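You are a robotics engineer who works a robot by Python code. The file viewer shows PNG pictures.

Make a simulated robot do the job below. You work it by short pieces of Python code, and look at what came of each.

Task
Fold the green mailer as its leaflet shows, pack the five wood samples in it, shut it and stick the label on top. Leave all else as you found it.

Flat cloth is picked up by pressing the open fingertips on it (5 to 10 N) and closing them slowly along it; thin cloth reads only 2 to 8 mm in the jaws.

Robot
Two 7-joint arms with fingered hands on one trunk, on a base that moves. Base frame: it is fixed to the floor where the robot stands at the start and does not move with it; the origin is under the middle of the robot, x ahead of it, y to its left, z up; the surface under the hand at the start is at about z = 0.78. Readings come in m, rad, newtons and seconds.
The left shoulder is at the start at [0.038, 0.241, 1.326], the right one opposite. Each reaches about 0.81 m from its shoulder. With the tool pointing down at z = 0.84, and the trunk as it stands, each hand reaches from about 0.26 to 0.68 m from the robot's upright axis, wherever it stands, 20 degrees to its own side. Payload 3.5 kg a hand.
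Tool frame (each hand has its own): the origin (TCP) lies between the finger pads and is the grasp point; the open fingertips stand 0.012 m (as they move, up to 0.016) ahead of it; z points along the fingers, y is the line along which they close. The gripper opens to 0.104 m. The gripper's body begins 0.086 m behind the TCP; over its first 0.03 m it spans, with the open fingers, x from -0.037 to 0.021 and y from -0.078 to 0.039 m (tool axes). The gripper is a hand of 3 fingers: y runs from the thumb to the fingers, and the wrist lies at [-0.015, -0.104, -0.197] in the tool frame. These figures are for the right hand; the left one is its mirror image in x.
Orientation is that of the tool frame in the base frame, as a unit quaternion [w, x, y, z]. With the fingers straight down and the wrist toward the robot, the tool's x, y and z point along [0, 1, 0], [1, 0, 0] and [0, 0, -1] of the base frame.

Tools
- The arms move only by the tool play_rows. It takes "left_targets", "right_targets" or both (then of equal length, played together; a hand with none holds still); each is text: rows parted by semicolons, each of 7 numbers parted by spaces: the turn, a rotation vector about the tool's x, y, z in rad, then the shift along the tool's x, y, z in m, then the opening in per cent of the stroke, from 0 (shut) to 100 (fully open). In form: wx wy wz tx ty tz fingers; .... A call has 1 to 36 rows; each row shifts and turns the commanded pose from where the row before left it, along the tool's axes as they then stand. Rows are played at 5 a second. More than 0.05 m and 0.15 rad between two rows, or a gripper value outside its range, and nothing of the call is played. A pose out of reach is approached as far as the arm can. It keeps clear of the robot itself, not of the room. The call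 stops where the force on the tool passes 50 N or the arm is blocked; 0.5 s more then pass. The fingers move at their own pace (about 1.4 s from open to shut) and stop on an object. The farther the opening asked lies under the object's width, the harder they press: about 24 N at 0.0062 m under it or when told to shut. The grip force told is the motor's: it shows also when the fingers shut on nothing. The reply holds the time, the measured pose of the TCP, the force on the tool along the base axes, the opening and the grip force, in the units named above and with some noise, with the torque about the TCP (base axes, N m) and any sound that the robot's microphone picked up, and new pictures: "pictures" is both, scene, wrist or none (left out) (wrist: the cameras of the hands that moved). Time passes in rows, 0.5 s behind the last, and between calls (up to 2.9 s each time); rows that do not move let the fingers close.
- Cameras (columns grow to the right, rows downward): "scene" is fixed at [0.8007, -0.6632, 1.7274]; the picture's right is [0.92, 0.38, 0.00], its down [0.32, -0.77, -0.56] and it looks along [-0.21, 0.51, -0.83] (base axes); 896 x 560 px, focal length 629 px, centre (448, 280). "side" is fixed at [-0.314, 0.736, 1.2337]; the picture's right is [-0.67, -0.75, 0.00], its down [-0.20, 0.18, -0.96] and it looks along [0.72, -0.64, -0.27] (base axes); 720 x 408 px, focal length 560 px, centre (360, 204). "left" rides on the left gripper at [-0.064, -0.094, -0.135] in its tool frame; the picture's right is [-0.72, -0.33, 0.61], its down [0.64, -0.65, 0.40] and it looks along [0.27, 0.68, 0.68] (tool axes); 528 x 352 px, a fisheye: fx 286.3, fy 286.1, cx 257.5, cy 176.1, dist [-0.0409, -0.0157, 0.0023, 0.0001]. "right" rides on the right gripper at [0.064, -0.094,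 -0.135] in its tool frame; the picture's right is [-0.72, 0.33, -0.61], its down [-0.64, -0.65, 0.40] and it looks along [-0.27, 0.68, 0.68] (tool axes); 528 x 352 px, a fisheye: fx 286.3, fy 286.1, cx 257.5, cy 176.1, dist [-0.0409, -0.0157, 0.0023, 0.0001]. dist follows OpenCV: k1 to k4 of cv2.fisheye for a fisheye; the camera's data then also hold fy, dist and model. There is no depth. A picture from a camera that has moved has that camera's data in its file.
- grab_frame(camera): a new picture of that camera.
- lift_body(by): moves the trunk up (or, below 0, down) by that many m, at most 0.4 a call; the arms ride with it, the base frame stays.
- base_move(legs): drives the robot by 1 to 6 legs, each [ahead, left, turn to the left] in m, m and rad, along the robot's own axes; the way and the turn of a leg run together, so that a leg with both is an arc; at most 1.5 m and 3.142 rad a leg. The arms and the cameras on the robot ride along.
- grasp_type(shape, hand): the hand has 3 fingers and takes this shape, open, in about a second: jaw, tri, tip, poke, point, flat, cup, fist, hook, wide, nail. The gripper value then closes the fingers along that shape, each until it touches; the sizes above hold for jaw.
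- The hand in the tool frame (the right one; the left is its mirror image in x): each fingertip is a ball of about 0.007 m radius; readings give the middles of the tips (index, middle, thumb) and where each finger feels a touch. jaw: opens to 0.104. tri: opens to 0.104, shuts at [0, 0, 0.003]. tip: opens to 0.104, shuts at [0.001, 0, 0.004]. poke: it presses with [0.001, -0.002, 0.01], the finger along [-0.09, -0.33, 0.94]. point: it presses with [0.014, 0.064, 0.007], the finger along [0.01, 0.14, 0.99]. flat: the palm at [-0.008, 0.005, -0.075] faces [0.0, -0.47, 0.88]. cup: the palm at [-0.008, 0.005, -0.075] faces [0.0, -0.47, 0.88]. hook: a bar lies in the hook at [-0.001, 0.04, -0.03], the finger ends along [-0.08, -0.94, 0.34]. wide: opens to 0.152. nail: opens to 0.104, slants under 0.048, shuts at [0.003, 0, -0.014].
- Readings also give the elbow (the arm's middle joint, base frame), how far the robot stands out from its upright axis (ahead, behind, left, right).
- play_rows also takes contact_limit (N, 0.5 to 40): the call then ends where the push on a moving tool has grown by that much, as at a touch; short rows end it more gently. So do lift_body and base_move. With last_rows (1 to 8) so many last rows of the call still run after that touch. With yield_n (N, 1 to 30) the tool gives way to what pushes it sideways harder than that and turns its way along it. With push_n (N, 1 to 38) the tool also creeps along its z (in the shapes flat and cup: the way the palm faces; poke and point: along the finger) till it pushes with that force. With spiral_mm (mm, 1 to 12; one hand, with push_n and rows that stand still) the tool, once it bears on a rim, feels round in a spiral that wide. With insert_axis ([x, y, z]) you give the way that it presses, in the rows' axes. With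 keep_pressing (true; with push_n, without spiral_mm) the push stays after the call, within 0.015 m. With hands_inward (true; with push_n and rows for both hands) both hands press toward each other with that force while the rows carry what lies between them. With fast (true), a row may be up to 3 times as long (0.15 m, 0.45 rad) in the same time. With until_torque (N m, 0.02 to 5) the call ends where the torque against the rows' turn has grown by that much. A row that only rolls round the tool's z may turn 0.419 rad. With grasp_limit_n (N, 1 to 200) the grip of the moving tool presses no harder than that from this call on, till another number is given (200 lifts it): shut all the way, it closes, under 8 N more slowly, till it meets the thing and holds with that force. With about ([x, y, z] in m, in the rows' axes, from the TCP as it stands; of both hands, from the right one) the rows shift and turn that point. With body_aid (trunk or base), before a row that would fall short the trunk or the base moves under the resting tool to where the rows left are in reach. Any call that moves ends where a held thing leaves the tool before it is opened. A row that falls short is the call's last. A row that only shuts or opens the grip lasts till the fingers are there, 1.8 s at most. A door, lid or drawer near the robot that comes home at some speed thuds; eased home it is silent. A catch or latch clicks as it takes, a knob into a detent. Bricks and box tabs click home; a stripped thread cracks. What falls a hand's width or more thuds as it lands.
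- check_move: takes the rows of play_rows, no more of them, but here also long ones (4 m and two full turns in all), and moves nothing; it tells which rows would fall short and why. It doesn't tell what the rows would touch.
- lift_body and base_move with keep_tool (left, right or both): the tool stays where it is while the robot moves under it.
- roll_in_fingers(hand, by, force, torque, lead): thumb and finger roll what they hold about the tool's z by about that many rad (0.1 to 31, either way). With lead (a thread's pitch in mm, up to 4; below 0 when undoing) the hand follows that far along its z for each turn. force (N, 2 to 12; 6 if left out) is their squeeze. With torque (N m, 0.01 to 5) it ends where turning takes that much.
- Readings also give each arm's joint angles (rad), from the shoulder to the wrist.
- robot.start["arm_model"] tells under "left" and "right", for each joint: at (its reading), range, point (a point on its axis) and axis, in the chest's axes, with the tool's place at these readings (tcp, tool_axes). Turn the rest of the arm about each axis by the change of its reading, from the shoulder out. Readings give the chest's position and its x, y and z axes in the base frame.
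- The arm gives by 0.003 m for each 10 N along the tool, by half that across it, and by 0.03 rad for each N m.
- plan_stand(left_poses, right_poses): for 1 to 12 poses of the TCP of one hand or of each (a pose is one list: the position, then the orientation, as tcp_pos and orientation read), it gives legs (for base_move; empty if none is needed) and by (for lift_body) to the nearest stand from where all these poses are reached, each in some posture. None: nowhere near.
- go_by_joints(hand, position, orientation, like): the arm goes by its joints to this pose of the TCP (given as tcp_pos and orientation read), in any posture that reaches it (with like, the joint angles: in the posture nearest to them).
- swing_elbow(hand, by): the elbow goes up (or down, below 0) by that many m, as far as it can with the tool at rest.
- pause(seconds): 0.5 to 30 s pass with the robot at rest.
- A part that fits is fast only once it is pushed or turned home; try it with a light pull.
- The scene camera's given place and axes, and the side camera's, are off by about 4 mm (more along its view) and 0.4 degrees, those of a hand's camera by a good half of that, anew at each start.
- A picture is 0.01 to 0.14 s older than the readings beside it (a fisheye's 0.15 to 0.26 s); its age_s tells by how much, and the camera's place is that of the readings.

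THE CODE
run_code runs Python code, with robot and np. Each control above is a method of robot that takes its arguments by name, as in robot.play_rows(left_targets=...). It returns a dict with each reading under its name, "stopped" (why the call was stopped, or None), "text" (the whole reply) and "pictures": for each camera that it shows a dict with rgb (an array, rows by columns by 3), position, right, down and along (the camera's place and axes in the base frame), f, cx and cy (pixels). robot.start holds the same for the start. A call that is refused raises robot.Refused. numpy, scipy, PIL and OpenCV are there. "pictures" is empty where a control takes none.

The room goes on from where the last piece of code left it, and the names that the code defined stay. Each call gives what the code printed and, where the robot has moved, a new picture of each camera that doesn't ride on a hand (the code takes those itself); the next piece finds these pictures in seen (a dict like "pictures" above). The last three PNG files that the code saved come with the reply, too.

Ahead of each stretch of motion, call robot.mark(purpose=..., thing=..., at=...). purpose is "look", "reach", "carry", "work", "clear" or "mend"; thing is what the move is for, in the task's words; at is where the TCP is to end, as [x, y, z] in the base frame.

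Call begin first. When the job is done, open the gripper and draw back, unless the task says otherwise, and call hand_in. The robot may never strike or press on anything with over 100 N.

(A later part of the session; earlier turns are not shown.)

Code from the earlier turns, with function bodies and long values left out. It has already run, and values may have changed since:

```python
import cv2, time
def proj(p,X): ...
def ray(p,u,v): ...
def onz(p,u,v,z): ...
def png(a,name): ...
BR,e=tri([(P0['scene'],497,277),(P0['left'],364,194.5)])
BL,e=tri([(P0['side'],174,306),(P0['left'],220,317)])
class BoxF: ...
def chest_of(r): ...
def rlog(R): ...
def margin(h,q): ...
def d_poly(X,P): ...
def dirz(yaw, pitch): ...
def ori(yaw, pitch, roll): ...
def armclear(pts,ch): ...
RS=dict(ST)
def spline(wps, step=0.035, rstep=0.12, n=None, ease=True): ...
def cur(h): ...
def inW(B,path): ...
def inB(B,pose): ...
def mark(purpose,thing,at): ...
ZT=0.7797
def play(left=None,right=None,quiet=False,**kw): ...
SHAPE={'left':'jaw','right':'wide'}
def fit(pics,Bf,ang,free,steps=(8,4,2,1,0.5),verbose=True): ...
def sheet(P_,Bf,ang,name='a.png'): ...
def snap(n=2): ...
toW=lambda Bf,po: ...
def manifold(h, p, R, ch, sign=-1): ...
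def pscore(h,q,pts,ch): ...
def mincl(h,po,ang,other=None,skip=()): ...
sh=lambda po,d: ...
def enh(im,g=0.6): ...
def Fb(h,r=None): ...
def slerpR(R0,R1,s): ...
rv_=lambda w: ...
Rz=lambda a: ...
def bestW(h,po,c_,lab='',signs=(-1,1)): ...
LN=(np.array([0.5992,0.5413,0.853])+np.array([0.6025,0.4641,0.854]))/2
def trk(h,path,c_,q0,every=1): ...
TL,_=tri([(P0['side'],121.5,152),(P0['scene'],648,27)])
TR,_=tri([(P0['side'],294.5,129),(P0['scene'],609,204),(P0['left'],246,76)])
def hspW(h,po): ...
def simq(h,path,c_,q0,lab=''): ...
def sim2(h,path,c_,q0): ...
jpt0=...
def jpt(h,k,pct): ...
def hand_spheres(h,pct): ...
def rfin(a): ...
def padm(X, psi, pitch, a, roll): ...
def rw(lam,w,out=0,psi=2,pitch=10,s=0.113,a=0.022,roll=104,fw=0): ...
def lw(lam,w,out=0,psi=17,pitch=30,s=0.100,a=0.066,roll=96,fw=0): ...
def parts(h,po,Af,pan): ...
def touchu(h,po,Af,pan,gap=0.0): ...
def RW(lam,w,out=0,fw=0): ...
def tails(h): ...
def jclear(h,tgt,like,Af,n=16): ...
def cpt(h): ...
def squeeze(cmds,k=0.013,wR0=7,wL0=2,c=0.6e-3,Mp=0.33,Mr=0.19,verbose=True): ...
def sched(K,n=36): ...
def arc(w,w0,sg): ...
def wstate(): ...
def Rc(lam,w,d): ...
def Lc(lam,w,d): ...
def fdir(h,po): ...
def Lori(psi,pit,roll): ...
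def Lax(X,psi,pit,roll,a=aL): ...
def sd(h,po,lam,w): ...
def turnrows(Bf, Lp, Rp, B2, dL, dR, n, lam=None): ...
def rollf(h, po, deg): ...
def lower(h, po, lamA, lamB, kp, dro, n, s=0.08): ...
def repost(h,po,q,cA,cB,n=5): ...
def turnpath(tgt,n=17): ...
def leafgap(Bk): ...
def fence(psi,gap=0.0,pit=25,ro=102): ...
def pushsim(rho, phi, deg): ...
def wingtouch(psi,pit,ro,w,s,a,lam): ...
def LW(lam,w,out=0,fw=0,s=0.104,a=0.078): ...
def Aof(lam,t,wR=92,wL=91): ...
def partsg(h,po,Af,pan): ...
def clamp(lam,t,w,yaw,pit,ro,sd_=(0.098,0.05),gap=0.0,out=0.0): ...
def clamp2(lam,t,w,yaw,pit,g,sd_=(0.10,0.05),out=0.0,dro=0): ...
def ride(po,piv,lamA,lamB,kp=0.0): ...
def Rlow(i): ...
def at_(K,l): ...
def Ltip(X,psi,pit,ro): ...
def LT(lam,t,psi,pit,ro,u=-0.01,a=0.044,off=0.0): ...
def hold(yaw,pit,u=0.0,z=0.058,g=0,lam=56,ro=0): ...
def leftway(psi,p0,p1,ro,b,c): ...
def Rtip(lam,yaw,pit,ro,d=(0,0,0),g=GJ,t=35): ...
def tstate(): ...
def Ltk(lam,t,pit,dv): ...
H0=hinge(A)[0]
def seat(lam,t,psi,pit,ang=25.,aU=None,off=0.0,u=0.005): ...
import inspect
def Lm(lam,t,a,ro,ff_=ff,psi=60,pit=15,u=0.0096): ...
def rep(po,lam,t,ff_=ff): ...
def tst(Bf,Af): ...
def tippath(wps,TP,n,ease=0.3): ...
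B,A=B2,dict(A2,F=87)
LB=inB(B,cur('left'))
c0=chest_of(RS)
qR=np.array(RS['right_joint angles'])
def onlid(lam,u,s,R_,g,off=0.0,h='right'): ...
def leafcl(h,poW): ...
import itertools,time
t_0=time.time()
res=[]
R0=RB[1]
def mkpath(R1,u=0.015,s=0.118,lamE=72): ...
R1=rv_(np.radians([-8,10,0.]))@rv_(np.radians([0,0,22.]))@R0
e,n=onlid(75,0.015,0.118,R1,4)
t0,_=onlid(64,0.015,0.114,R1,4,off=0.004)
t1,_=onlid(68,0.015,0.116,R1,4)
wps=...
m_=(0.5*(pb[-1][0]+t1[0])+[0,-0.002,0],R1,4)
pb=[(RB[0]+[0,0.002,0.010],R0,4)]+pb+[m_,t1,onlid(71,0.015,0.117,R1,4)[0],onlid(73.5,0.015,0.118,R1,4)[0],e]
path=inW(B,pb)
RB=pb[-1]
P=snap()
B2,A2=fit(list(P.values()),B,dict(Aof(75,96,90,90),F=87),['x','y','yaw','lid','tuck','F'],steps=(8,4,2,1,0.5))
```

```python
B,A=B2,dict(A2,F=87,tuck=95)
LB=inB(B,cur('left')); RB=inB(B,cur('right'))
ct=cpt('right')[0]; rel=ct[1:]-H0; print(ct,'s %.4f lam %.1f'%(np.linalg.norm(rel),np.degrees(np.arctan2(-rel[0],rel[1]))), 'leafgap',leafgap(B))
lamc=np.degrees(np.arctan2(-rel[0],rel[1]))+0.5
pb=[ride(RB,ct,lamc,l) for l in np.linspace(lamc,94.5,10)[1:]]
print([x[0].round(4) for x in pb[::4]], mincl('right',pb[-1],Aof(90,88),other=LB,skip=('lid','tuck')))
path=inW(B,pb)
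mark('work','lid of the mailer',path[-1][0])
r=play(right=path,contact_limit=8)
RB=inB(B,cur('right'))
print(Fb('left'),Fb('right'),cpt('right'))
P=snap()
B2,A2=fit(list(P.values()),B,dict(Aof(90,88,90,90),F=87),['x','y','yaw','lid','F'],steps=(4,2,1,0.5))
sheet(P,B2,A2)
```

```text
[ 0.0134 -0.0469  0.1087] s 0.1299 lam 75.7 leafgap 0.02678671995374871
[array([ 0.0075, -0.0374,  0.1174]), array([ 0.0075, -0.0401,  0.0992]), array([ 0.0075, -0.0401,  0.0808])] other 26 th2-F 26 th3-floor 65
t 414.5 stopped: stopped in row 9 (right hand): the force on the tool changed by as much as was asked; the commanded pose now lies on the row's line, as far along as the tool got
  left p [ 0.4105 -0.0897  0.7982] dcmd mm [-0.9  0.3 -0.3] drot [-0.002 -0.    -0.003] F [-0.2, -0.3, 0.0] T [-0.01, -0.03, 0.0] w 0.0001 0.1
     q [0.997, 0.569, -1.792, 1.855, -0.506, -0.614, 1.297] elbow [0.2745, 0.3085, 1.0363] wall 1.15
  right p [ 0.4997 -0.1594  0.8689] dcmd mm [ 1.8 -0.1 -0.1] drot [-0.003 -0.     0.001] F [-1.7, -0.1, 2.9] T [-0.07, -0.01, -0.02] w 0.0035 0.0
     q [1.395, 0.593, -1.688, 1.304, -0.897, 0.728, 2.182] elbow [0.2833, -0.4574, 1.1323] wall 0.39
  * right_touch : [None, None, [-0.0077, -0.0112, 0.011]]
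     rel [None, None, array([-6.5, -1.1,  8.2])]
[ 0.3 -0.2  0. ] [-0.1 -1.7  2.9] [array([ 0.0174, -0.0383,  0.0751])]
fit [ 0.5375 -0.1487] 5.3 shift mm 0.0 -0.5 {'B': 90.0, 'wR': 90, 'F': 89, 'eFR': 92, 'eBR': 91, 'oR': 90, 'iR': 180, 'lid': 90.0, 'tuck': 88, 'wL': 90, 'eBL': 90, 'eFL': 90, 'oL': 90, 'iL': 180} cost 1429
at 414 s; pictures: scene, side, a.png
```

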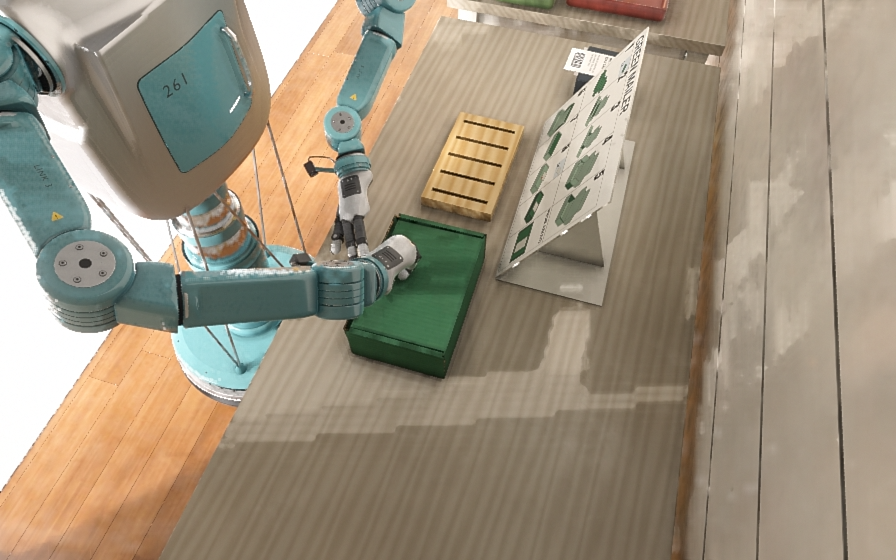

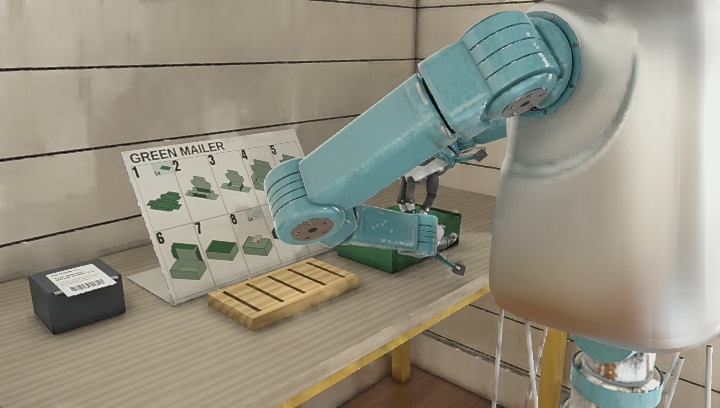

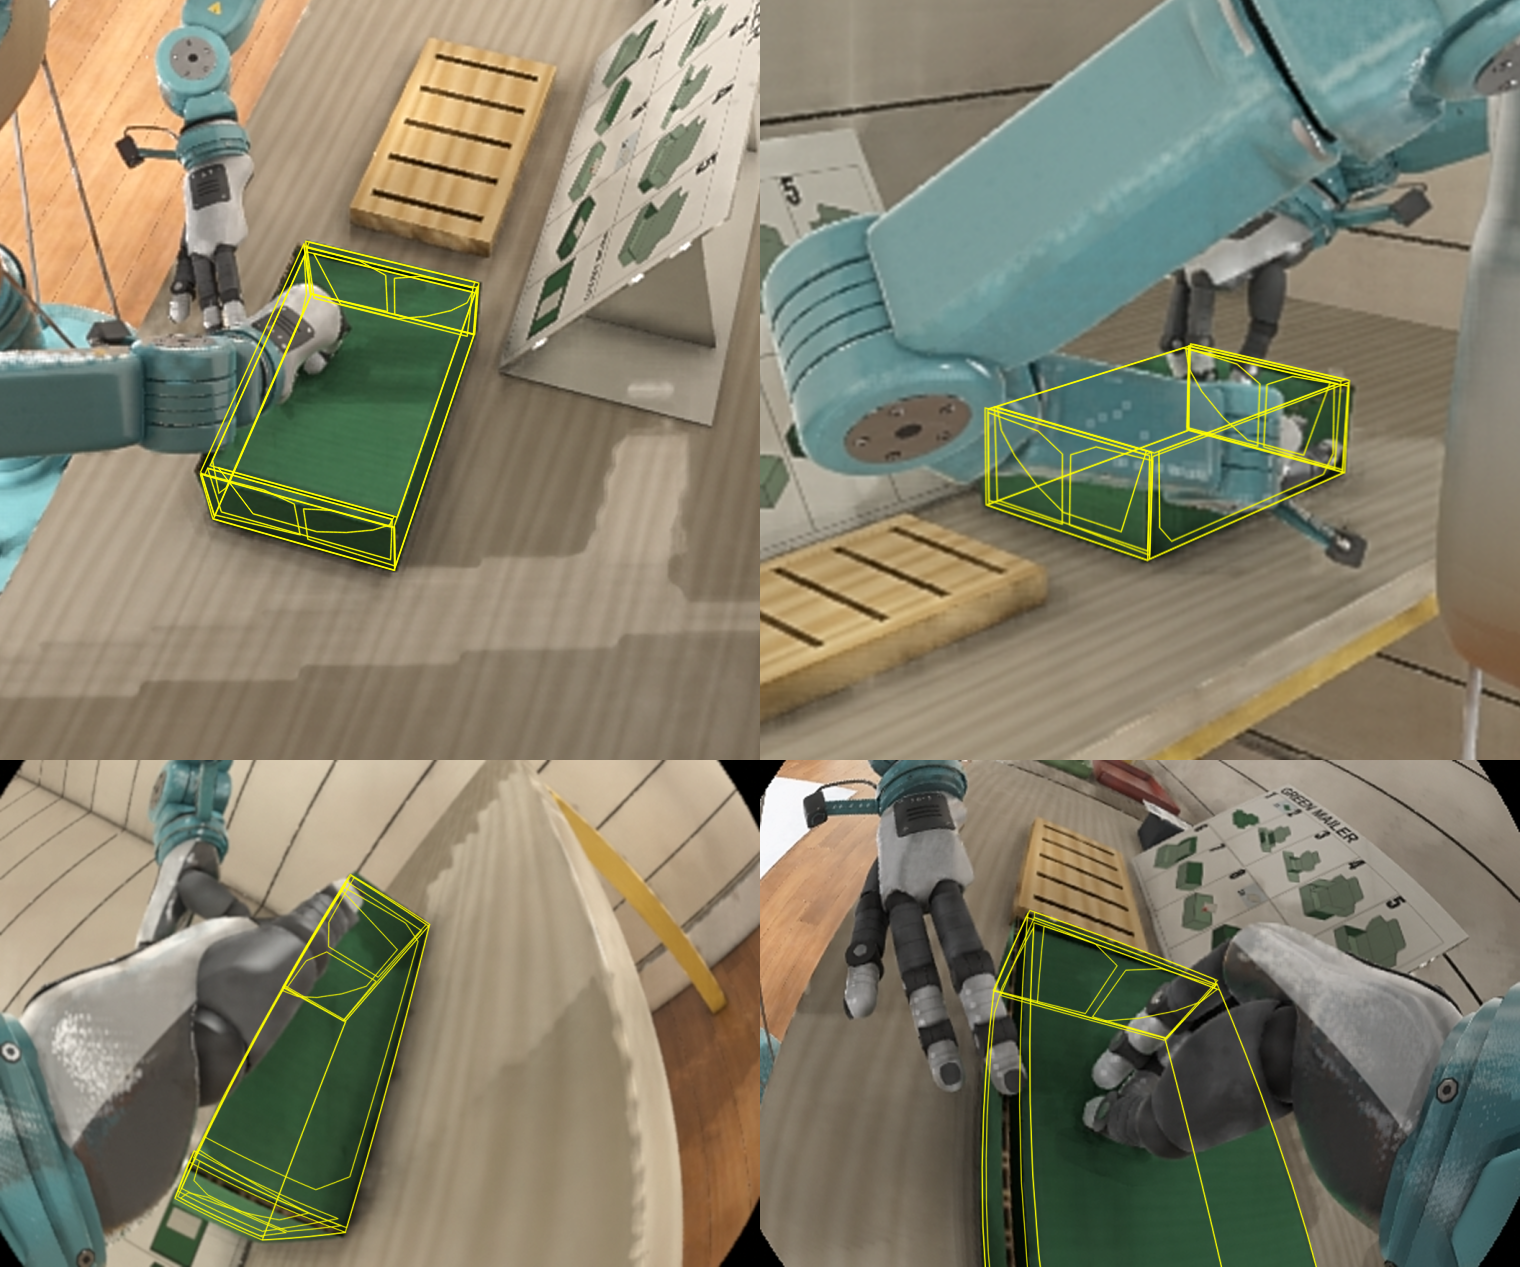

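```python
B,A=B2,dict(A2,lid=91,tuck=86,F=86)
P=snap(4)
a=cv2.resize(enh(P['side']['rgb'])[240:345,15:140],None,fx=7,fy=7,interpolation=cv2.INTER_CUBIC)
b=cv2.resize(enh(P['scene']['rgb'])[30:135,545:650],(735,735),interpolation=cv2.INTER_CUBIC)
png(np.concatenate([a,b],1),'b.png')
# leaflet, rectified from the side camera
def rect(pic,w=1400,h=900):
    src=np.float32([proj(pic,x) for x in (TL,TR,BR,BL)]); M=cv2.getPerspectiveTransform(src,np.float32([[0,0],[w,0],[w,h],[0,h]])); return cv2.warpPerspective(enh(pic['rgb']),M,(w,h),flags=cv2.INTER_CUBIC)
print(TL,TR,BR,BL,LN)
png(rect(P['scene']),'c.png')
```

```text
[0.7463 0.3832 1.0504] [ 0.7867 -0.0377  1.048 ] [ 0.6379 -0.049   0.7924] [0.603  0.3681 0.7829] [0.6008 0.5027 0.8535]
at 414 s; pictures: b.png, c.png
```

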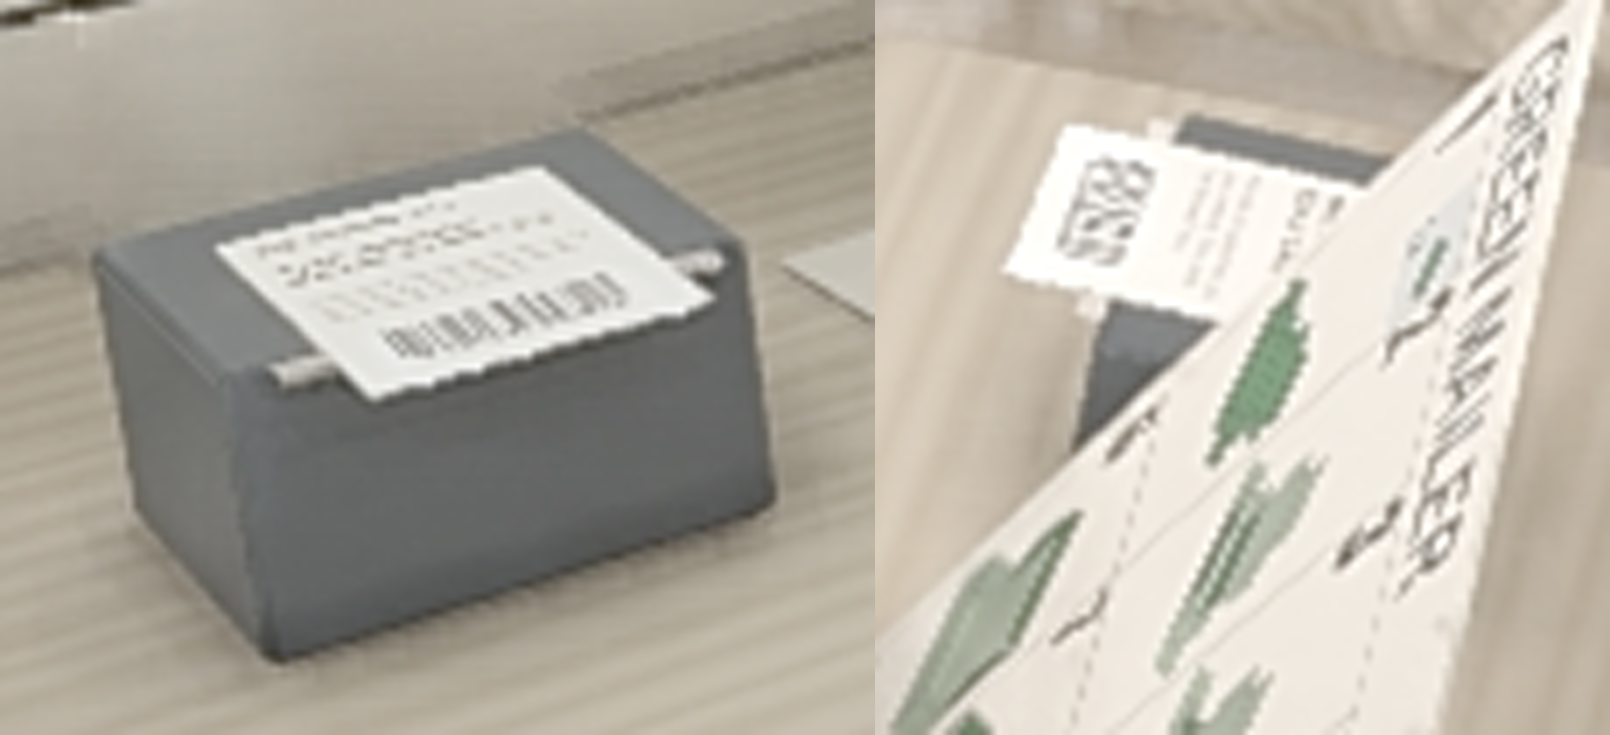

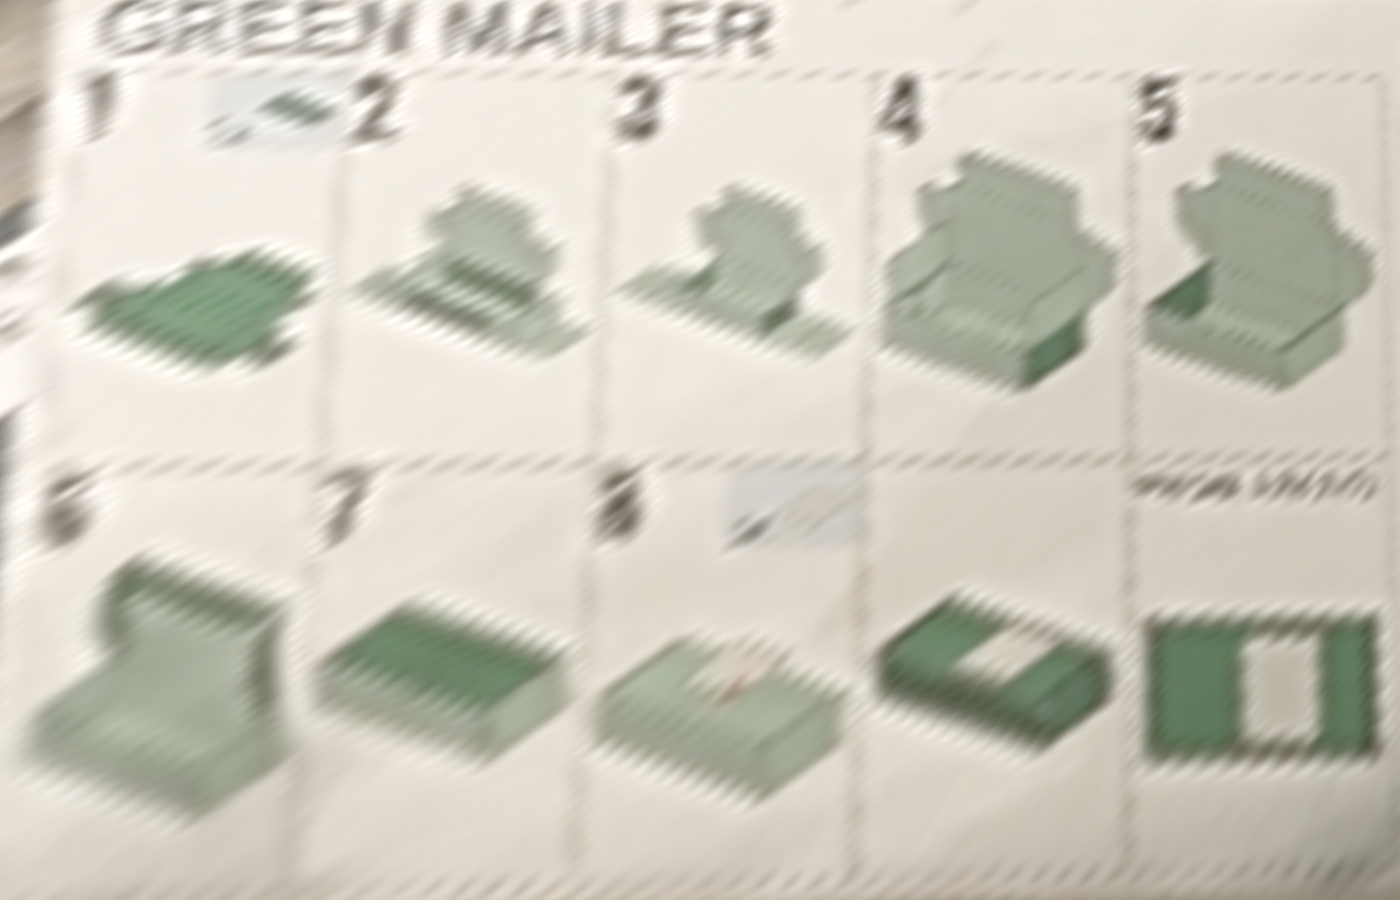

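```python
def tri(obs):
    M=np.zeros((3,3)); b=np.zeros(3)
    for p,u,v in obs:
        d=ray(p,u,v); d=d/np.linalg.norm(d); Q=np.eye(3)-np.outer(d,d); M+=Q; b+=Q@p['position']
    X=np.linalg.solve(M,b); return X,[(proj(p,X)-[u,v]).round(1) for p,u,v in obs]
sd=lambda x,y:(15+x/7-0.43,240+y/7-0.43); scx=lambda x,y:(545+(x-875)/7-0.43,30+y/7-0.43)
nl=tri([(P['side'],*sd(375,402)),(P['scene'],*scx(1066,125))]); nr=tri([(P['side'],*sd(718,298)),(P['scene'],*scx(1003,270))]); print(nl,nr)
zl=(nl[0][2]+nr[0][2])/2
print('far',onz(P['side'],*sd(215,243),zl),onz(P['side'],*sd(545,166),zl))
print('bar',tri([(P['side'],*sd(272,378)),(P['scene'],*scx(1160,118))]),tri([(P['side'],*sd(725,260)),(P['scene'],*scx(1085,318))]))
print('disp bottom',[onz(P['side'],*sd(*x),ZT).round(4) for x in [(135,510),(272,662),(775,505)]])
print('disp top',[onz(P['side'],*sd(*x),zl-0.002).round(4) for x in [(95,255),(235,385),(745,245),(580,128)]])
```

```text
(array([0.5994, 0.5408, 0.8525]), [array([-0.1, -0.1]), array([-0.,  0.])]) (array([0.6018, 0.4636, 0.8544]), [array([0.1, 0. ]), array([ 0. , -0.1])])
far [0.7221 0.544  0.8535] [0.7214 0.4663 0.8535]
bar (array([0.626 , 0.555 , 0.8533]), [array([0.2, 0.1]), array([ 0.1, -0.1])]) (array([0.6305, 0.4528, 0.8526]), [array([-0.3, -0.3]), array([-0.2,  0.2])])
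disp bottom [array([0.7451, 0.567 , 0.7797]), array([0.6365, 0.5625, 0.7797]), array([0.6397, 0.4449, 0.7797])]
disp top [array([0.739 , 0.5671, 0.8515]), array([0.6327, 0.5615, 0.8515]), array([0.6381, 0.4448, 0.8515]), array([0.7494, 0.449 , 0.8515])]
at 414 s; pictures: none, as the robot has not moved
```

```python
c0=chest_of(RS); LY=1.5; LN=np.array([0.6006,0.5022,0.8535]); LL=0.120
def gpose(near,head,dyaw,pit,roll,inset=0.012,dz=0,pct=0,tilt=0):
    # near: middle of the label's near edge; head: its heading; tilt: far end down
    d=dirz(head,tilt); R_=ori(head+dyaw,pit,roll); return (near+inset*d+[0,0,dz]-0.004*R_[:,2],R_,pct)
nearB=B.W([0.017,-0.060,0.078+0.022])
for roll,pit,ppit in [(0,28,38),(0,30,50),(180,0,10),(180,-10,0),(180,10,20)]:
    for dy in (-30,-15,0,15):
        bestW('left',gpose(LN,LY,dy,pit,roll),c0,'pick  roll %d pit %d dy %d'%(roll,pit,dy))
        bestW('left',gpose(nearB,B.deg,dy,ppit,roll),c0,'    place pit %d'%ppit)
```

```text
pick  roll 0 pit 28 dy -30 -1 none | +1 none
    place pit 38 -1 none | +1 none
pick  roll 0 pit 28 dy -15 -1 none | +1 none
    place pit 38 -1 none | +1 none
pick  roll 0 pit 28 dy 0 -1 none | +1 none
    place pit 38 -1 none | +1 none
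pick  roll 0 pit 28 dy 15 -1 none | +1 none
    place pit 38 -1 none | +1 none
pick  roll 0 pit 30 dy -30 -1 none | +1 none
    place pit 50 -1 none | +1 none
pick  roll 0 pit 30 dy -15 -1 none | +1 none
    place pit 50 -1 none | +1 none
pick  roll 0 pit 30 dy 0 -1 none | +1 none
    place pit 50 -1 none | +1 none
pick  roll 0 pit 30 dy 15 -1 none | +1 none
    place pit 50 -1 none | +1 none
pick  roll 180 pit 0 dy -30 -1 none | +1 none
    place pit 10 -1 none | +1 none
pick  roll 180 pit 0 dy -15 -1 none | +1 none
    place pit 10 -1 none | +1 none
pick  roll 180 pit 0 dy 0 -1 none | +1 none
    place pit 10 -1 none | +1 none
pick  roll 180 pit 0 dy 15 -1 [ 1.2  0.6 -1.4  0.6  0.4 -1.1 -1.3] m0.54 b0.22 | +1 [0.9 0.2 0.3 0.6 2.1 1.  1.3] m0.54 b0.16
    place pit 10 -1 none | +1 none
pick  roll 180 pit -10 dy -30 -1 none | +1 none
    place pit 0 -1 none | +1 none
pick  roll 180 pit -10 dy -15 -1 none | +1 none
    place pit 0 -1 none | +1 none
pick  roll 180 pit -10 dy 0 -1 none | +1 none
    place pit 0 -1 none | +1 none
pick  roll 180 pit -10 dy 15 -1 [ 1.1  0.2  0.9  0.2 -2.  -0.9 -1.4] m0.19 b0.18 | +1 [1.  0.2 0.2 0.2 1.9 0.9 1.8] m0.17 b0.18
    place pit 0 -1 none | +1 none
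pick  roll 180 pit 10 dy -30 -1 none | +1 none
    place pit 20 -1 none | +1 none
pick  roll 180 pit 10 dy -15 -1 none | +1 none
    place pit 20 -1 none | +1 none
pick  roll 180 pit 10 dy 0 -1 none | +1 none
    place pit 20 -1 none | +1 none
pick  roll 180 pit 10 dy 15 -1 [ 1.2  0.6 -1.3  0.6  0.5 -1.2 -1.5] m0.60 b0.23 | +1 [1.  0.2 0.4 0.6 2.3 1.1 1.1] m0.58 b0.17
    place pit 20 -1 none | +1 none
at 414 s; pictures: none, as the robot has not moved
```

```python
def chest_rel(dx,dy,ddeg):
    bx,by,bh=RS['robot x, y, heading']; o=np.array([bx,by,0]); R_=Rz(np.radians(ddeg))
    return (R_@(c0[0]-o)+o+[dx,dy,0],R_@c0[1])
def best1(h,po,c_,sg=-1):
    m=manifold(h,po[0],po[1],c_,sg)
    if not m: return None
    q,pts=max(m,key=lambda t:pscore(h,*t,c_)); return q,margin(h,q).min(),armclear(pts,c_),pts
t_0=time.time()
for dy,pit in [(12,10),(15,10),(20,10),(12,15),(10,20),(15,5)]:
    b=best1('left',gpose(LN,LY,dy,pit,180),c0); print('pick',dy,pit,None if b is None else (b[0].round(2),round(b[1],2)))
for ddy,ddeg in [(0,-20),(0,-30),(0,-40),(-0.1,-15),(-0.1,-25),(-0.2,0),(-0.2,-10),(-0.2,-20),(-0.28,0),(-0.28,-10),(-0.35,0)]:
    c_=chest_rel(0,ddy,ddeg); out=[]
    for roll,pit,dy in [(180,15,15),(180,15,0),(0,40,0)]:
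        b=best1('left',gpose(nearB,B.deg,dy,pit,roll),c_); out.append('none' if b is None else '%s m%.2f b%.2f'%(b[0].round(1),b[1],b[2]))
    print(ddy,ddeg,' | '.join(out))
print(time.time()-t_0)
```

```text
pick 12 10 (array([ 1.2 ,  0.54, -1.29,  0.49,  0.54, -1.15, -1.5 ]), np.float64(0.46))
pick 15 10 (array([ 1.18,  0.62, -1.29,  0.64,  0.53, -1.16, -1.49]), np.float64(0.6))
pick 20 10 (array([ 1.14,  0.71, -1.29,  0.8 ,  0.52, -1.16, -1.5 ]), np.float64(0.77))
pick 12 15 (array([ 1.22,  0.56, -1.24,  0.49,  0.61, -1.15, -1.59]), np.float64(0.45))
pick 10 20 (array([ 1.28,  0.44, -1.04,  0.2 ,  0.56, -1.09, -1.77]), np.float64(0.17))
pick 15 5 (array([ 1.17,  0.59, -1.34,  0.62,  0.46, -1.16, -1.4 ]), np.float64(0.59))
0 -20 [ 1.3 -0.4 -1.5  0.4  0.8 -1.8 -0.7] m0.01 b0.08 | none | none
0 -30 [ 1.6 -0.1 -2.2  0.9  1.7 -1.6 -0.3] m0.33 b0.14 | [ 1.5 -0.1 -2.2  0.6  1.7 -1.7 -0.4] m0.28 b0.13 | none
0 -40 [ 1.7  0.2 -2.2  1.3  1.6 -1.6 -0.2] m0.37 b0.18 | [ 1.6  0.2 -2.2  1.1  1.8 -1.7 -0.1] m0.35 b0.18 | none
-0.1 -15 [ 1.6 -0.1 -2.1  1.1  1.5 -1.7 -0.4] m0.32 b0.13 | [ 1.5 -0.1 -2.1  0.8  1.5 -1.7 -0.4] m0.26 b0.12 | none
-0.1 -25 [ 1.7  0.1 -2.2  1.4  1.6 -1.6 -0.2] m0.36 b0.17 | [ 1.6  0.1 -2.2  1.2  1.7 -1.6 -0.2] m0.37 b0.17 | none
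-0.2 0 [ 1.6 -0.1 -2.1  1.2  1.3 -1.6 -0.5] m0.29 b0.13 | [ 1.5 -0.2 -1.9  0.9  1.3 -1.8 -0.5] m0.24 b0.12 | none
-0.2 -10 [ 1.7  0.1 -2.2  1.4  1.4 -1.6 -0.3] m0.40 b0.16 | [ 1.6  0.1 -2.2  1.2  1.5 -1.6 -0.3] m0.38 b0.16 | none
-0.2 -20 [ 1.7  0.3 -2.2  1.6  1.4 -1.6 -0.2] m0.34 b0.18 | [ 1.7  0.3 -2.2  1.4  1.6 -1.6 -0.1] m0.35 b0.19 | none
-0.28 0 [ 1.7  0.1 -2.2  1.5  1.3 -1.6 -0.4] m0.39 b0.16 | [ 1.6  0.  -2.2  1.2  1.5 -1.6 -0.4] m0.37 b0.15 | none
-0.28 -10 [ 1.7  0.4 -2.2  1.7  1.3 -1.6 -0.3] m0.40 b0.18 | [ 1.7  0.3 -2.2  1.5  1.4 -1.6 -0.2] m0.39 b0.19 | [ 0.5 -0.3 -0.2  1.1 -1.7 -2.   1.6] m0.01 b-0.01
-0.35 0 [ 1.7  0.3 -2.2  1.6  1.2 -1.5 -0.5] m0.38 b0.18 | [ 1.7  0.3 -2.2  1.4  1.4 -1.6 -0.4] m0.39 b0.19 | [ 0.5 -0.3 -0.3  1.1 -1.6 -1.9  1.6] m0.09 b-0.00
3.9342172145843506
at 414 s; pictures: none, as the robot has not moved
```

```python
for pct in (0,12,25): print(pct,{k:np.round(jpt0('right',k,pct),4) for k in ('iP','iD','idx','mP','mD','mid','tm','tI','th')})
SH0=dict(SHAPE); ZL=0.0782
def Lplace(tilt,dy=16,u=0.017,vf=0.060,inset=0.011,pct=0,up=0.0):
    # box frame; the label's far edge rests at v=vf; the hand keeps its grip relative to the label
    Rl=rv_(np.array([-np.radians(tilt),0,0])); d=Rl@np.array([0,1.,0]); R_=Rl@Rz(np.pi/2)@ori0(dy,0,180)
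    return (np.array([u,vf,ZL+up])-(LL-inset)*d-0.004*R_[:,2],R_,pct)
print(B.R.round(3), ori(0,0,0).round(2), ori(10,0,180).round(2))
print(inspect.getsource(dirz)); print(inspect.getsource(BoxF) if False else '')
```

```text
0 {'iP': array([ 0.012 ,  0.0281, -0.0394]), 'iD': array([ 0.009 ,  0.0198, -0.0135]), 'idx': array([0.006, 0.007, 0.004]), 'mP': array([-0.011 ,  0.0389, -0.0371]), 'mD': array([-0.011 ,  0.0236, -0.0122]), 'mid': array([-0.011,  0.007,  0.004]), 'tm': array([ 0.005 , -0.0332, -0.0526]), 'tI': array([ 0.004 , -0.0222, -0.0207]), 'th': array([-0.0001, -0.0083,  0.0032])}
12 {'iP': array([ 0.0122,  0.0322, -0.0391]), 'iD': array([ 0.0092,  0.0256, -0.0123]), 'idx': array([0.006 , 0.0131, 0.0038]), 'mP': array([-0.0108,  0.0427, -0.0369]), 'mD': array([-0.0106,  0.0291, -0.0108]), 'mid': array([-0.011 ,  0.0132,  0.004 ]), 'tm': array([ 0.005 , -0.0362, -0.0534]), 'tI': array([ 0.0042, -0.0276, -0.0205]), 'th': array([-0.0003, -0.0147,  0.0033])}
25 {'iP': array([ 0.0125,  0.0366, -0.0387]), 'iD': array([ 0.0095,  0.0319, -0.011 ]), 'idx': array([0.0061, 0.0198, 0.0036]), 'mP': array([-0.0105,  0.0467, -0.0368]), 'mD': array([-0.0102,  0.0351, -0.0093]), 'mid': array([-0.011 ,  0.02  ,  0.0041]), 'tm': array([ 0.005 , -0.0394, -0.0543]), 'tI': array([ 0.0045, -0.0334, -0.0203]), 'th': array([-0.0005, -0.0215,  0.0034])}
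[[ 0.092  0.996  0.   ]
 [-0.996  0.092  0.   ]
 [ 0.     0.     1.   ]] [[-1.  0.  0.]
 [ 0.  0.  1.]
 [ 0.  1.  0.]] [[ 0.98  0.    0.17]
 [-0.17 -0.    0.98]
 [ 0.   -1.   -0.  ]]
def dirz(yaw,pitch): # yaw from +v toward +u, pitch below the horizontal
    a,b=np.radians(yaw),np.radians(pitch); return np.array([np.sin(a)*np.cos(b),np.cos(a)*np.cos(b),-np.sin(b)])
at 414 s; pictures: none, as the robot has not moved
```

```python
LF=BoxF(LN[0],LN[1],LY,ZT); ZD=LN[2]-ZT
def Lpick(yaw,pit,roll,inset=0.011,pct=0,u=0.0):
    R_=ori(yaw,pit,roll); return (np.array([u,inset,ZD])-0.004*R_[:,2],R_,pct)
def Lplace(tilt,yaw,roll=180,u=0.017,vf=0.060,inset=0.011,pct=0,up=0.0,pit=0):
    Rl=rv_(np.array([-np.radians(tilt),0,0])); d=Rl@np.array([0,1.,0]); R_=Rl@ori(yaw,pit,roll)
    return (np.array([u,vf,ZL+up])-(LL-inset)*d-0.004*R_[:,2],R_,pct)
def b2(h,po,c_):
    o=[]
    for sg in (-1,1):
        b=best1(h,po,c_,sg); o.append('none' if b is None else '%s m%.2f b%.2f'%(b[0].round(1),b[1],b[2]))
    return ' | '.join(o)
print(toW(LF,Lpick(0,0,180))[0],toW(LF,Lpick(-15,0,180))[1][:,2])
for roll,pit in [(180,0),(180,10),(0,28)]:
    for yaw in (-30,-15,0,15,30):
        print('pick',roll,pit,yaw,b2('left',toW(LF,Lpick(yaw,pit,roll)),c0))
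for roll,tilt in [(180,20),(0,30)]:
    for yaw in (-15,0,15,30,45):
        print('place',roll,tilt,yaw,b2('left',toW(B,Lplace(tilt,yaw,roll)),c0))
```

```text
[0.6076 0.5024 0.8535] [ 0.9588  0.284  -0.    ]
pick 180 0 -30 [ 0.9  1.  -1.3  1.3  0.2 -0.7 -1.5] m1.22 b0.28 | none
pick 180 0 -15 [ 0.4  0.9 -0.5  1.2  0.4 -0.5 -2.4] m0.60 b0.27 | [ 1.6  1.  -2.6  1.2  2.8  0.4  2.6] m0.01 b0.29
pick 180 0 0 [ 0.4  0.5  0.4  1.1  0.9 -0.8  2.5] m0.53 b0.20 | [ 1.5  0.3  2.3  1.1  2.6  1.  -2. ] m0.24 b0.21
pick 180 0 15 [ 0.5  0.7  0.2  0.8  1.4 -0.9  2. ] m0.76 b0.24 | [ 1.3  0.4  2.2  0.8  2.6  1.2 -2. ] m0.31 b0.23
pick 180 0 30 none | none
pick 180 10 -30 [ 1.   1.1 -1.2  1.2  0.6 -0.7 -1.9] m1.10 b0.28 | [ 1.5 -0.   2.1  1.2  2.5  0.6 -1.3] m0.36 b0.16
pick 180 10 -15 [ 0.8  1.1 -1.1  1.2  0.8 -0.5 -2.3] m0.65 b0.29 | [ 1.5  0.1  2.2  1.2  2.5  0.8 -1.7] m0.35 b0.19
pick 180 10 0 [ 1.6  1.1 -2.5  1.1 -2.7 -0.1  1.6] m0.09 b0.30 | [ 1.5  0.2  2.2  1.1  2.4  1.  -1.8] m0.40 b0.20
pick 180 10 15 [ 0.6  0.7  0.3  0.8  1.  -1.1  2.2] m0.81 b0.23 | [ 1.4  0.4  2.   0.8  2.4  1.2 -1.8] m0.46 b0.22
pick 180 10 30 none | none
pick 0 28 -30 [ 1.1  0.   2.   1.   1.1 -1.  -2.5] m0.43 b0.15 | [ 0.4  0.4  0.1  1.   1.   0.5 -0.5] m0.85 b0.17
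pick 0 28 -15 [ 0.5  0.3  0.9  0.8  2.1 -0.6 -2.3] m0.65 b0.14 | [ 0.4  0.7 -0.2  0.8  0.7  0.6  0. ] m0.80 b0.21
pick 0 28 0 [ 0.7  0.5  0.7  0.3  2.2 -1.  -2.3] m0.30 b0.21 | [ 0.7  0.7 -0.6  0.3  0.4  0.9  0.6] m0.30 b0.23
pick 0 28 15 none | none
pick 0 28 30 none | none
place 180 20 -15 none | none
place 180 20 0 [ 1.2 -0.2 -1.6  1.3  0.6 -1.6 -1.5] m0.19 b0.10 | [ 0.7 -0.4 -0.9  1.3  2.9  1.7  1.1] m0.01 b0.00
place 180 20 15 [ 1.2 -0.  -1.5  1.5  0.5 -1.4 -1.6] m0.37 b0.11 | [ 0.5 -0.3 -0.8  1.5  2.9  1.5  0.7] m0.01 b-0.03
place 180 20 30 [ 1.   0.1 -1.4  1.7  0.5 -1.3 -2. ] m0.53 b0.11 | [ 1.6  0.  -2.   1.7 -2.4  0.9  1.8] m0.45 b0.13
place 180 20 45 [ 0.3 -0.4 -0.4  1.7  0.1 -1.4  3. ] m0.01 b-0.07 | [ 1.4  0.3 -1.8  1.7 -2.5  0.8  1.3] m0.41 b0.14
place 0 30 -15 [ 0.8 -0.4 -1.6  0.9 -0.9 -1.8  1.7] m0.01 b0.02 | [ 0.8 -0.4 -1.6  0.9  2.2  1.8 -1.5] m0.01 b0.02
place 0 30 0 [ 1.1 -0.2 -1.9  1.2 -0.6 -1.8  1.9] m0.18 b0.07 | [ 1.1 -0.2 -2.   1.2  2.6  1.8 -1.2] m0.18 b0.07
place 0 30 15 [ 1.  -0.  -1.9  1.4 -0.8 -1.6  2. ] m0.38 b0.08 | [ 1.  -0.  -1.8  1.4  2.3  1.6 -1.2] m0.39 b0.07
place 0 30 30 [ 1.   0.1 -1.8  1.5 -1.  -1.4  2.2] m0.53 b0.09 | [ 1.   0.1 -1.8  1.5  2.2  1.4 -0.9] m0.53 b0.09
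place 0 30 45 [ 0.1 -0.3 -0.4  1.5  2.6 -0.3 -2.5] m0.14 b-0.06 | [ 0.7  0.2 -1.4  1.5  1.7  0.9 -0.7] m0.65 b0.08
at 414 s; pictures: none, as the robot has not moved
```

```python
qL=np.array(RS['left_joint angles']); LB=inB(B,cur('left')); Lw0=cur('left')
def ypr(R_):  # yaw, pitch, roll of ori()
    z=R_[:,2]; yaw=np.degrees(np.arctan2(z[0],z[1])); pit=np.degrees(-np.arcsin(z[2])); w=rlog(R_@ori(yaw,pit,0).T); return yaw,pit,np.degrees(w@z)
print(ypr(LB[1]), ypr(Lori(60,15,-94)), ypr(LF.R.T@Lw0[1]), LF.B(Lw0[0]))
for yaw in (-8,0,8):
  for pit in (-10,0,10):
    po=toW(LF,Lpick(yaw,pit,180)); out=[]
    for q0 in ([0.9,1.0,-1.3,1.3,0.2,-0.7,-1.5],[1.3,1.0,-1.9,1.3,-0.2,-0.6,-1.0],[0.4,0.9,-0.5,1.2,0.4,-0.5,-2.0]):
        pth=[toW(LF,Lpick(y,pit,180)) for y in np.linspace(-30,yaw,12)]; q,st_=sim2('left',pth,c0,q0); out.append('%s e%.3f m%.2f q6 %.2f'%(q.round(1),st_[0],st_[1],st_[5]))
    print(yaw,pit,' | '.join(out))
```

```text
(np.float64(38.37409932582011), np.float64(59.53776467995986), np.float64(27.44723296481707)) (np.float64(12.64625924670699), np.float64(7.309892238811145), np.float64(103.71949004477271)) (np.float64(34.57409932582011), np.float64(59.53776467995986), np.float64(27.447232964817076)) [ 0.5871 -0.2046  0.0188]
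-8 -10 [ 0.6  1.1 -1.   1.1 -0.7 -0.2 -1. ] e0.000 m1.10 q6 0.21 | [ 1.1  1.1 -1.8  1.1 -0.9 -0.4 -0.5] e0.000 m0.67 q6 0.37 | [ 0.4  1.  -0.6  1.1 -0.  -0.1 -2. ] e0.000 m1.04 q6 0.14
-8 0 [ 0.9  1.2 -1.4  1.2  0.2 -0.2 -1.7] e0.000 m1.16 q6 0.20 | [ 1.2  1.2 -1.9  1.2 -0.2 -0.2 -1.1] e0.000 m0.57 q6 0.21 | [ 0.6  1.1 -0.8  1.2  0.6 -0.3 -2.4] e0.000 m0.56 q6 0.29
-8 10 [ 1.1  1.2 -1.5  1.2  1.  -0.3 -2.5] e0.000 m0.52 q6 0.33 | [ 1.6  1.1 -2.3  1.2  0.7 -0.1 -1.8] e0.000 m0.23 q6 0.13 | [ 0.6  1.1 -0.7  1.2  1.  -0.5 -2.8] e0.000 m0.20 q6 0.54
0 -10 [ 0.4  1.  -0.5  1.  -1.1  0.1 -1. ] e0.000 m1.00 q6 0.00 | [ 1.   1.1 -1.7  1.  -1.6 -0.3  0.1] e0.000 m0.67 q6 0.31 | [ 0.5  1.  -0.8  1.   0.   0.1 -2. ] e0.000 m1.00 q6 0.00
0 0 [ 1.   1.2 -1.5  1.1  0.2  0.  -1.8] e0.000 m1.03 q6 0.01 | [ 1.   1.2 -1.5  1.1 -0.5  0.  -1.1] e0.000 m0.57 q6 0.01 | [ 1.1  1.2 -1.6  1.1  1.3  0.  -2.8] e0.000 m0.24 q6 0.02
0 10 [ 1.3  1.2 -1.8  1.1  1.6 -0.2 -3. ] e0.005 m0.01 q6 0.19 | [ 1.7  1.1 -2.5  1.1  0.7  0.1 -1.8] e0.000 m0.04 q6 0.01 | [ 1.3  1.2 -1.8  1.1  1.6 -0.2 -3. ] e0.005 m0.01 q6 0.19
8 -10 [ 0.4  0.9 -0.2  0.9 -1.   0.4 -1.3] e0.000 m0.84 q6 0.02 | [ 1.1  1.1 -1.9  0.9 -2.  -0.5  0.6] e0.000 m0.63 q6 0.30 | [ 0.6  1.  -0.9  0.9 -0.   0.3 -1.9] e0.000 m0.84 q6 0.01
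8 0 [ 1.1  1.2 -1.7  1.   0.2  0.2 -1.8] e0.000 m0.91 q6 0.04 | [ 0.8  1.1 -1.2  1.  -0.5  0.3 -1.3] e0.000 m0.57 q6 0.04 | [ 1.4  1.1 -2.3  1.   1.   0.3 -2.3] e0.000 m0.31 q6 0.09
8 10 [ 1.4  1.2 -2.1  1.2  1.6 -0.1 -3. ] e0.028 m0.01 q6 0.09 | [ 1.6  1.  -2.6  1.   0.6  0.3 -1.7] e0.000 m0.01 q6 0.02 | [ 1.4  1.2 -2.1  1.2  1.6 -0.1 -3. ] e0.028 m0.01 q6 0.09
at 414 s; pictures: none, as the robot has not moved
```

```python
SHAPE['left']='flat'
def Lf_(p,y,pi_,ro,g): return toW(LF,(LF.B(np.array(p,float)),ori(y,pi_,ro),g))
def wcl(h,po):
    N,X,r=hspW(h,po); out=[((X[:,2]-r-ZT).min(),'table')]
    out.append(((d_poly(X,np.array([TL,TR,BR,BL]))-r).min(),'leaf'))
    def boxd(X,lo,hi): return np.linalg.norm(np.maximum(np.maximum(lo-X,X-hi),0),axis=1)
    out.append(((boxd(X,np.array([0.425,0.065,0.7]),np.array([0.585,0.325,0.803]))-r).min(),'rack'))
    Xl=np.array([LF.B(x) for x in X]); out.append(((boxd(Xl,np.array([-0.06,0.035,0]),np.array([0.06,0.147,ZD]))-r).min(),'disp'))
    out.append(((boxd(Xl,np.array([-0.052,0.025,ZD-0.004]),np.array([0.052,0.036,ZD]))-r).min(),'bar'))
    Xb=np.array([B.B(x) for x in X]); out.append(((boxd(Xb,np.array([-0.123,-0.087,0]),np.array([0.123,0.08,0.079]))-r).min(),'box'))
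    out.sort(); return ' '.join('%s %.0f'%(n,d*1e3) for d,n in out[:3])
w1=toW(B,sh(LB,[-0.012,-0.015,0.03])); 
w2=Lf_([0.405,-0.01,0.90],26,50,48,100); w3=Lf_([0.42,0.12,0.95],18,36,80,100)
pA=spline([Lw0,w1,w2,w3],step=0.04); print(len(pA)); print([wcl('left',x) for x in pA[::2]])
qa=simq('left',pA,c0,qL,'A')
SHAPE['left']='jaw'
YP=-3
pre=toW(LF,sh(Lpick(YP,0,180,pct=28),[0.002,-0.055,0.002]))
w4=Lf_([0.46,0.32,0.93],6,16,135,55); w5=Lf_([0.51,0.47,0.875],YP+1,3,172,30)
pB=spline([w3,w4,w5,pre],step=0.045,rstep=0.14); print(len(pB)); print([wcl('left',x) for x in pB[::2]])
qb=trk('left',pB,c0,qa,2)
pk=toW(LF,Lpick(YP,0,180,pct=28)); print(wcl('left',pk)); qc=simq('left',spline([pre,pk]),c0,qb,'in')
up=toW(LF,sh(Lpick(YP,0,180),[0,-0.06,0.04]))
c1=Lf_([0.44,0.36,0.92],8,5,180,0); c2=Lf_([0.43,0.10,0.93],10,12,180,0); ab=toW(B,Lplace(18,YP,up=0.03)); pl=toW(B,Lplace(20,YP))
pC=spline([pk[:2]+(0,),up,c1,c2,ab,pl],step=0.04); print(len(pC)); qd=trk('left',pC,c0,qc,3); print(wcl('left',pl),wcl('left',pl[:2]+(14,)))
SHAPE['left']='flat'
```

```text
10
['box 22 table 81 rack 115', 'box 69 table 114 rack 142', 'box 106 table 140 rack 164', 'box 121 table 160 rack 173', 'box 132 rack 164 table 167']
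   A n 10 err 0.000 marg 0.18 body 0.08 wall 1.17 dq 0.12 |q6| 0.07 [ 1.48  1.4  -1.97  2.31 -0.66 -0.07  0.76] elb z 1.19
16
['rack 135 box 140 table 158', 'rack 127 table 150 box 171', 'rack 113 table 137 leaf 207', 'rack 97 table 120 leaf 194', 'rack 80 table 103 leaf 164', 'rack 72 table 80 leaf 146', 'table 52 rack 102 bar 116', 'table 29 bar 83 disp 93']
   0 [ 1.67  1.43 -2.15  2.3  -0.62 -0.05  0.66] e 0.0001 m 0.21 body 0.19 [0.14 0.48 1.2 ]
   2 [ 2.09  1.49 -2.56  2.28 -1.42  0.04  1.3 ] e 0.0007 m 0.01 body 0.21 [0.13 0.48 1.21]
   4 [ 2.14  1.61 -2.54  2.23 -1.42  0.21  1.06] e 0.0001 m 0.03 body 0.23 [0.09 0.49 1.19]
   6 [ 2.16  1.71 -2.52  2.14 -1.43  0.32  0.75] e 0.0001 m 0.05 body 0.26 [0.07 0.49 1.18]
   8 [ 2.16  1.75 -2.51  2.03 -1.52  0.34  0.52] e 0.0001 m 0.05 body 0.29 [0.06 0.48 1.18]
   10 [ 2.1   1.69 -2.56  1.89 -1.89  0.22  0.66] e 0.0001 m 0.01 body 0.31 [0.07 0.49 1.18]
   12 [ 1.14  1.56 -1.73  1.73 -2.85  0.12  1.53] e 0.0068 m 0.01 body 0.33 [0.11 0.48 1.19]
   14 [ 0.17  1.36 -0.64  1.53 -2.81  0.17  1.19] e 0.0001 m 0.06 body 0.32 [0.11 0.47 1.13]
   15 [ 0.34  1.27 -0.76  1.4  -2.78  0.17  1.07] e 0.0001 m 0.08 body 0.31 [0.12 0.46 1.11]
disp 14 bar 15 table 16
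   in n 2 err 0.000 marg 0.25 body 0.30 wall 1.30 dq 0.27 |q6| 0.10 [ 0.85  1.17 -1.28  1.14 -2.44  0.1   0.83] elb z 1.11
25
   0 [ 0.71  1.25 -1.12  1.29 -2.54  0.15  0.9 ] e 0.0002 m 0.33 body 0.31 [0.15 0.46 1.12]
   3 [ 0.12  1.46 -0.59  1.61 -2.85  0.19  1.25] e 0.0002 m 0.01 body 0.33 [0.1  0.48 1.16]
   6 [-1.05  1.33  0.58  2.01 -2.78  0.36  1.03] e 0.0001 m 0.08 body 0.29 [0.04 0.48 1.17]
   9 [-0.73  1.3   0.26  2.32 -2.85  0.7   1.04] e 0.0001 m 0.01 body 0.20 [0.04 0.48 1.14]
   12 [ 0.02  0.87 -0.35  2.49 -2.85  1.32  0.78] e 0.0085 m 0.01 body 0.10 [0.08 0.41 1.01]
   15 [ 1.43  0.62 -1.91  2.36 -2.76  1.56  1.83] e 0.0001 m 0.11 body 0.04 [0.32 0.33 1.14]
   18 [ 1.39  0.12 -1.75  1.88 -2.55  1.67  1.86] e 0.0001 m 0.31 body 0.08 [0.35 0.18 1.12]
   21 [ 1.37 -0.18 -1.69  1.42 -2.48  1.62  1.79] e 0.0000 m 0.22 body 0.11 [0.33 0.09 1.12]
   24 [ 1.32 -0.26 -1.69  1.22 -2.47  1.55  1.76] e 0.0000 m 0.14 body 0.10 [0.32 0.07 1.11]
box 5 table 83 leaf 199 box 1 table 79 leaf 198
at 414 s; pictures: none, as the robot has not moved
```

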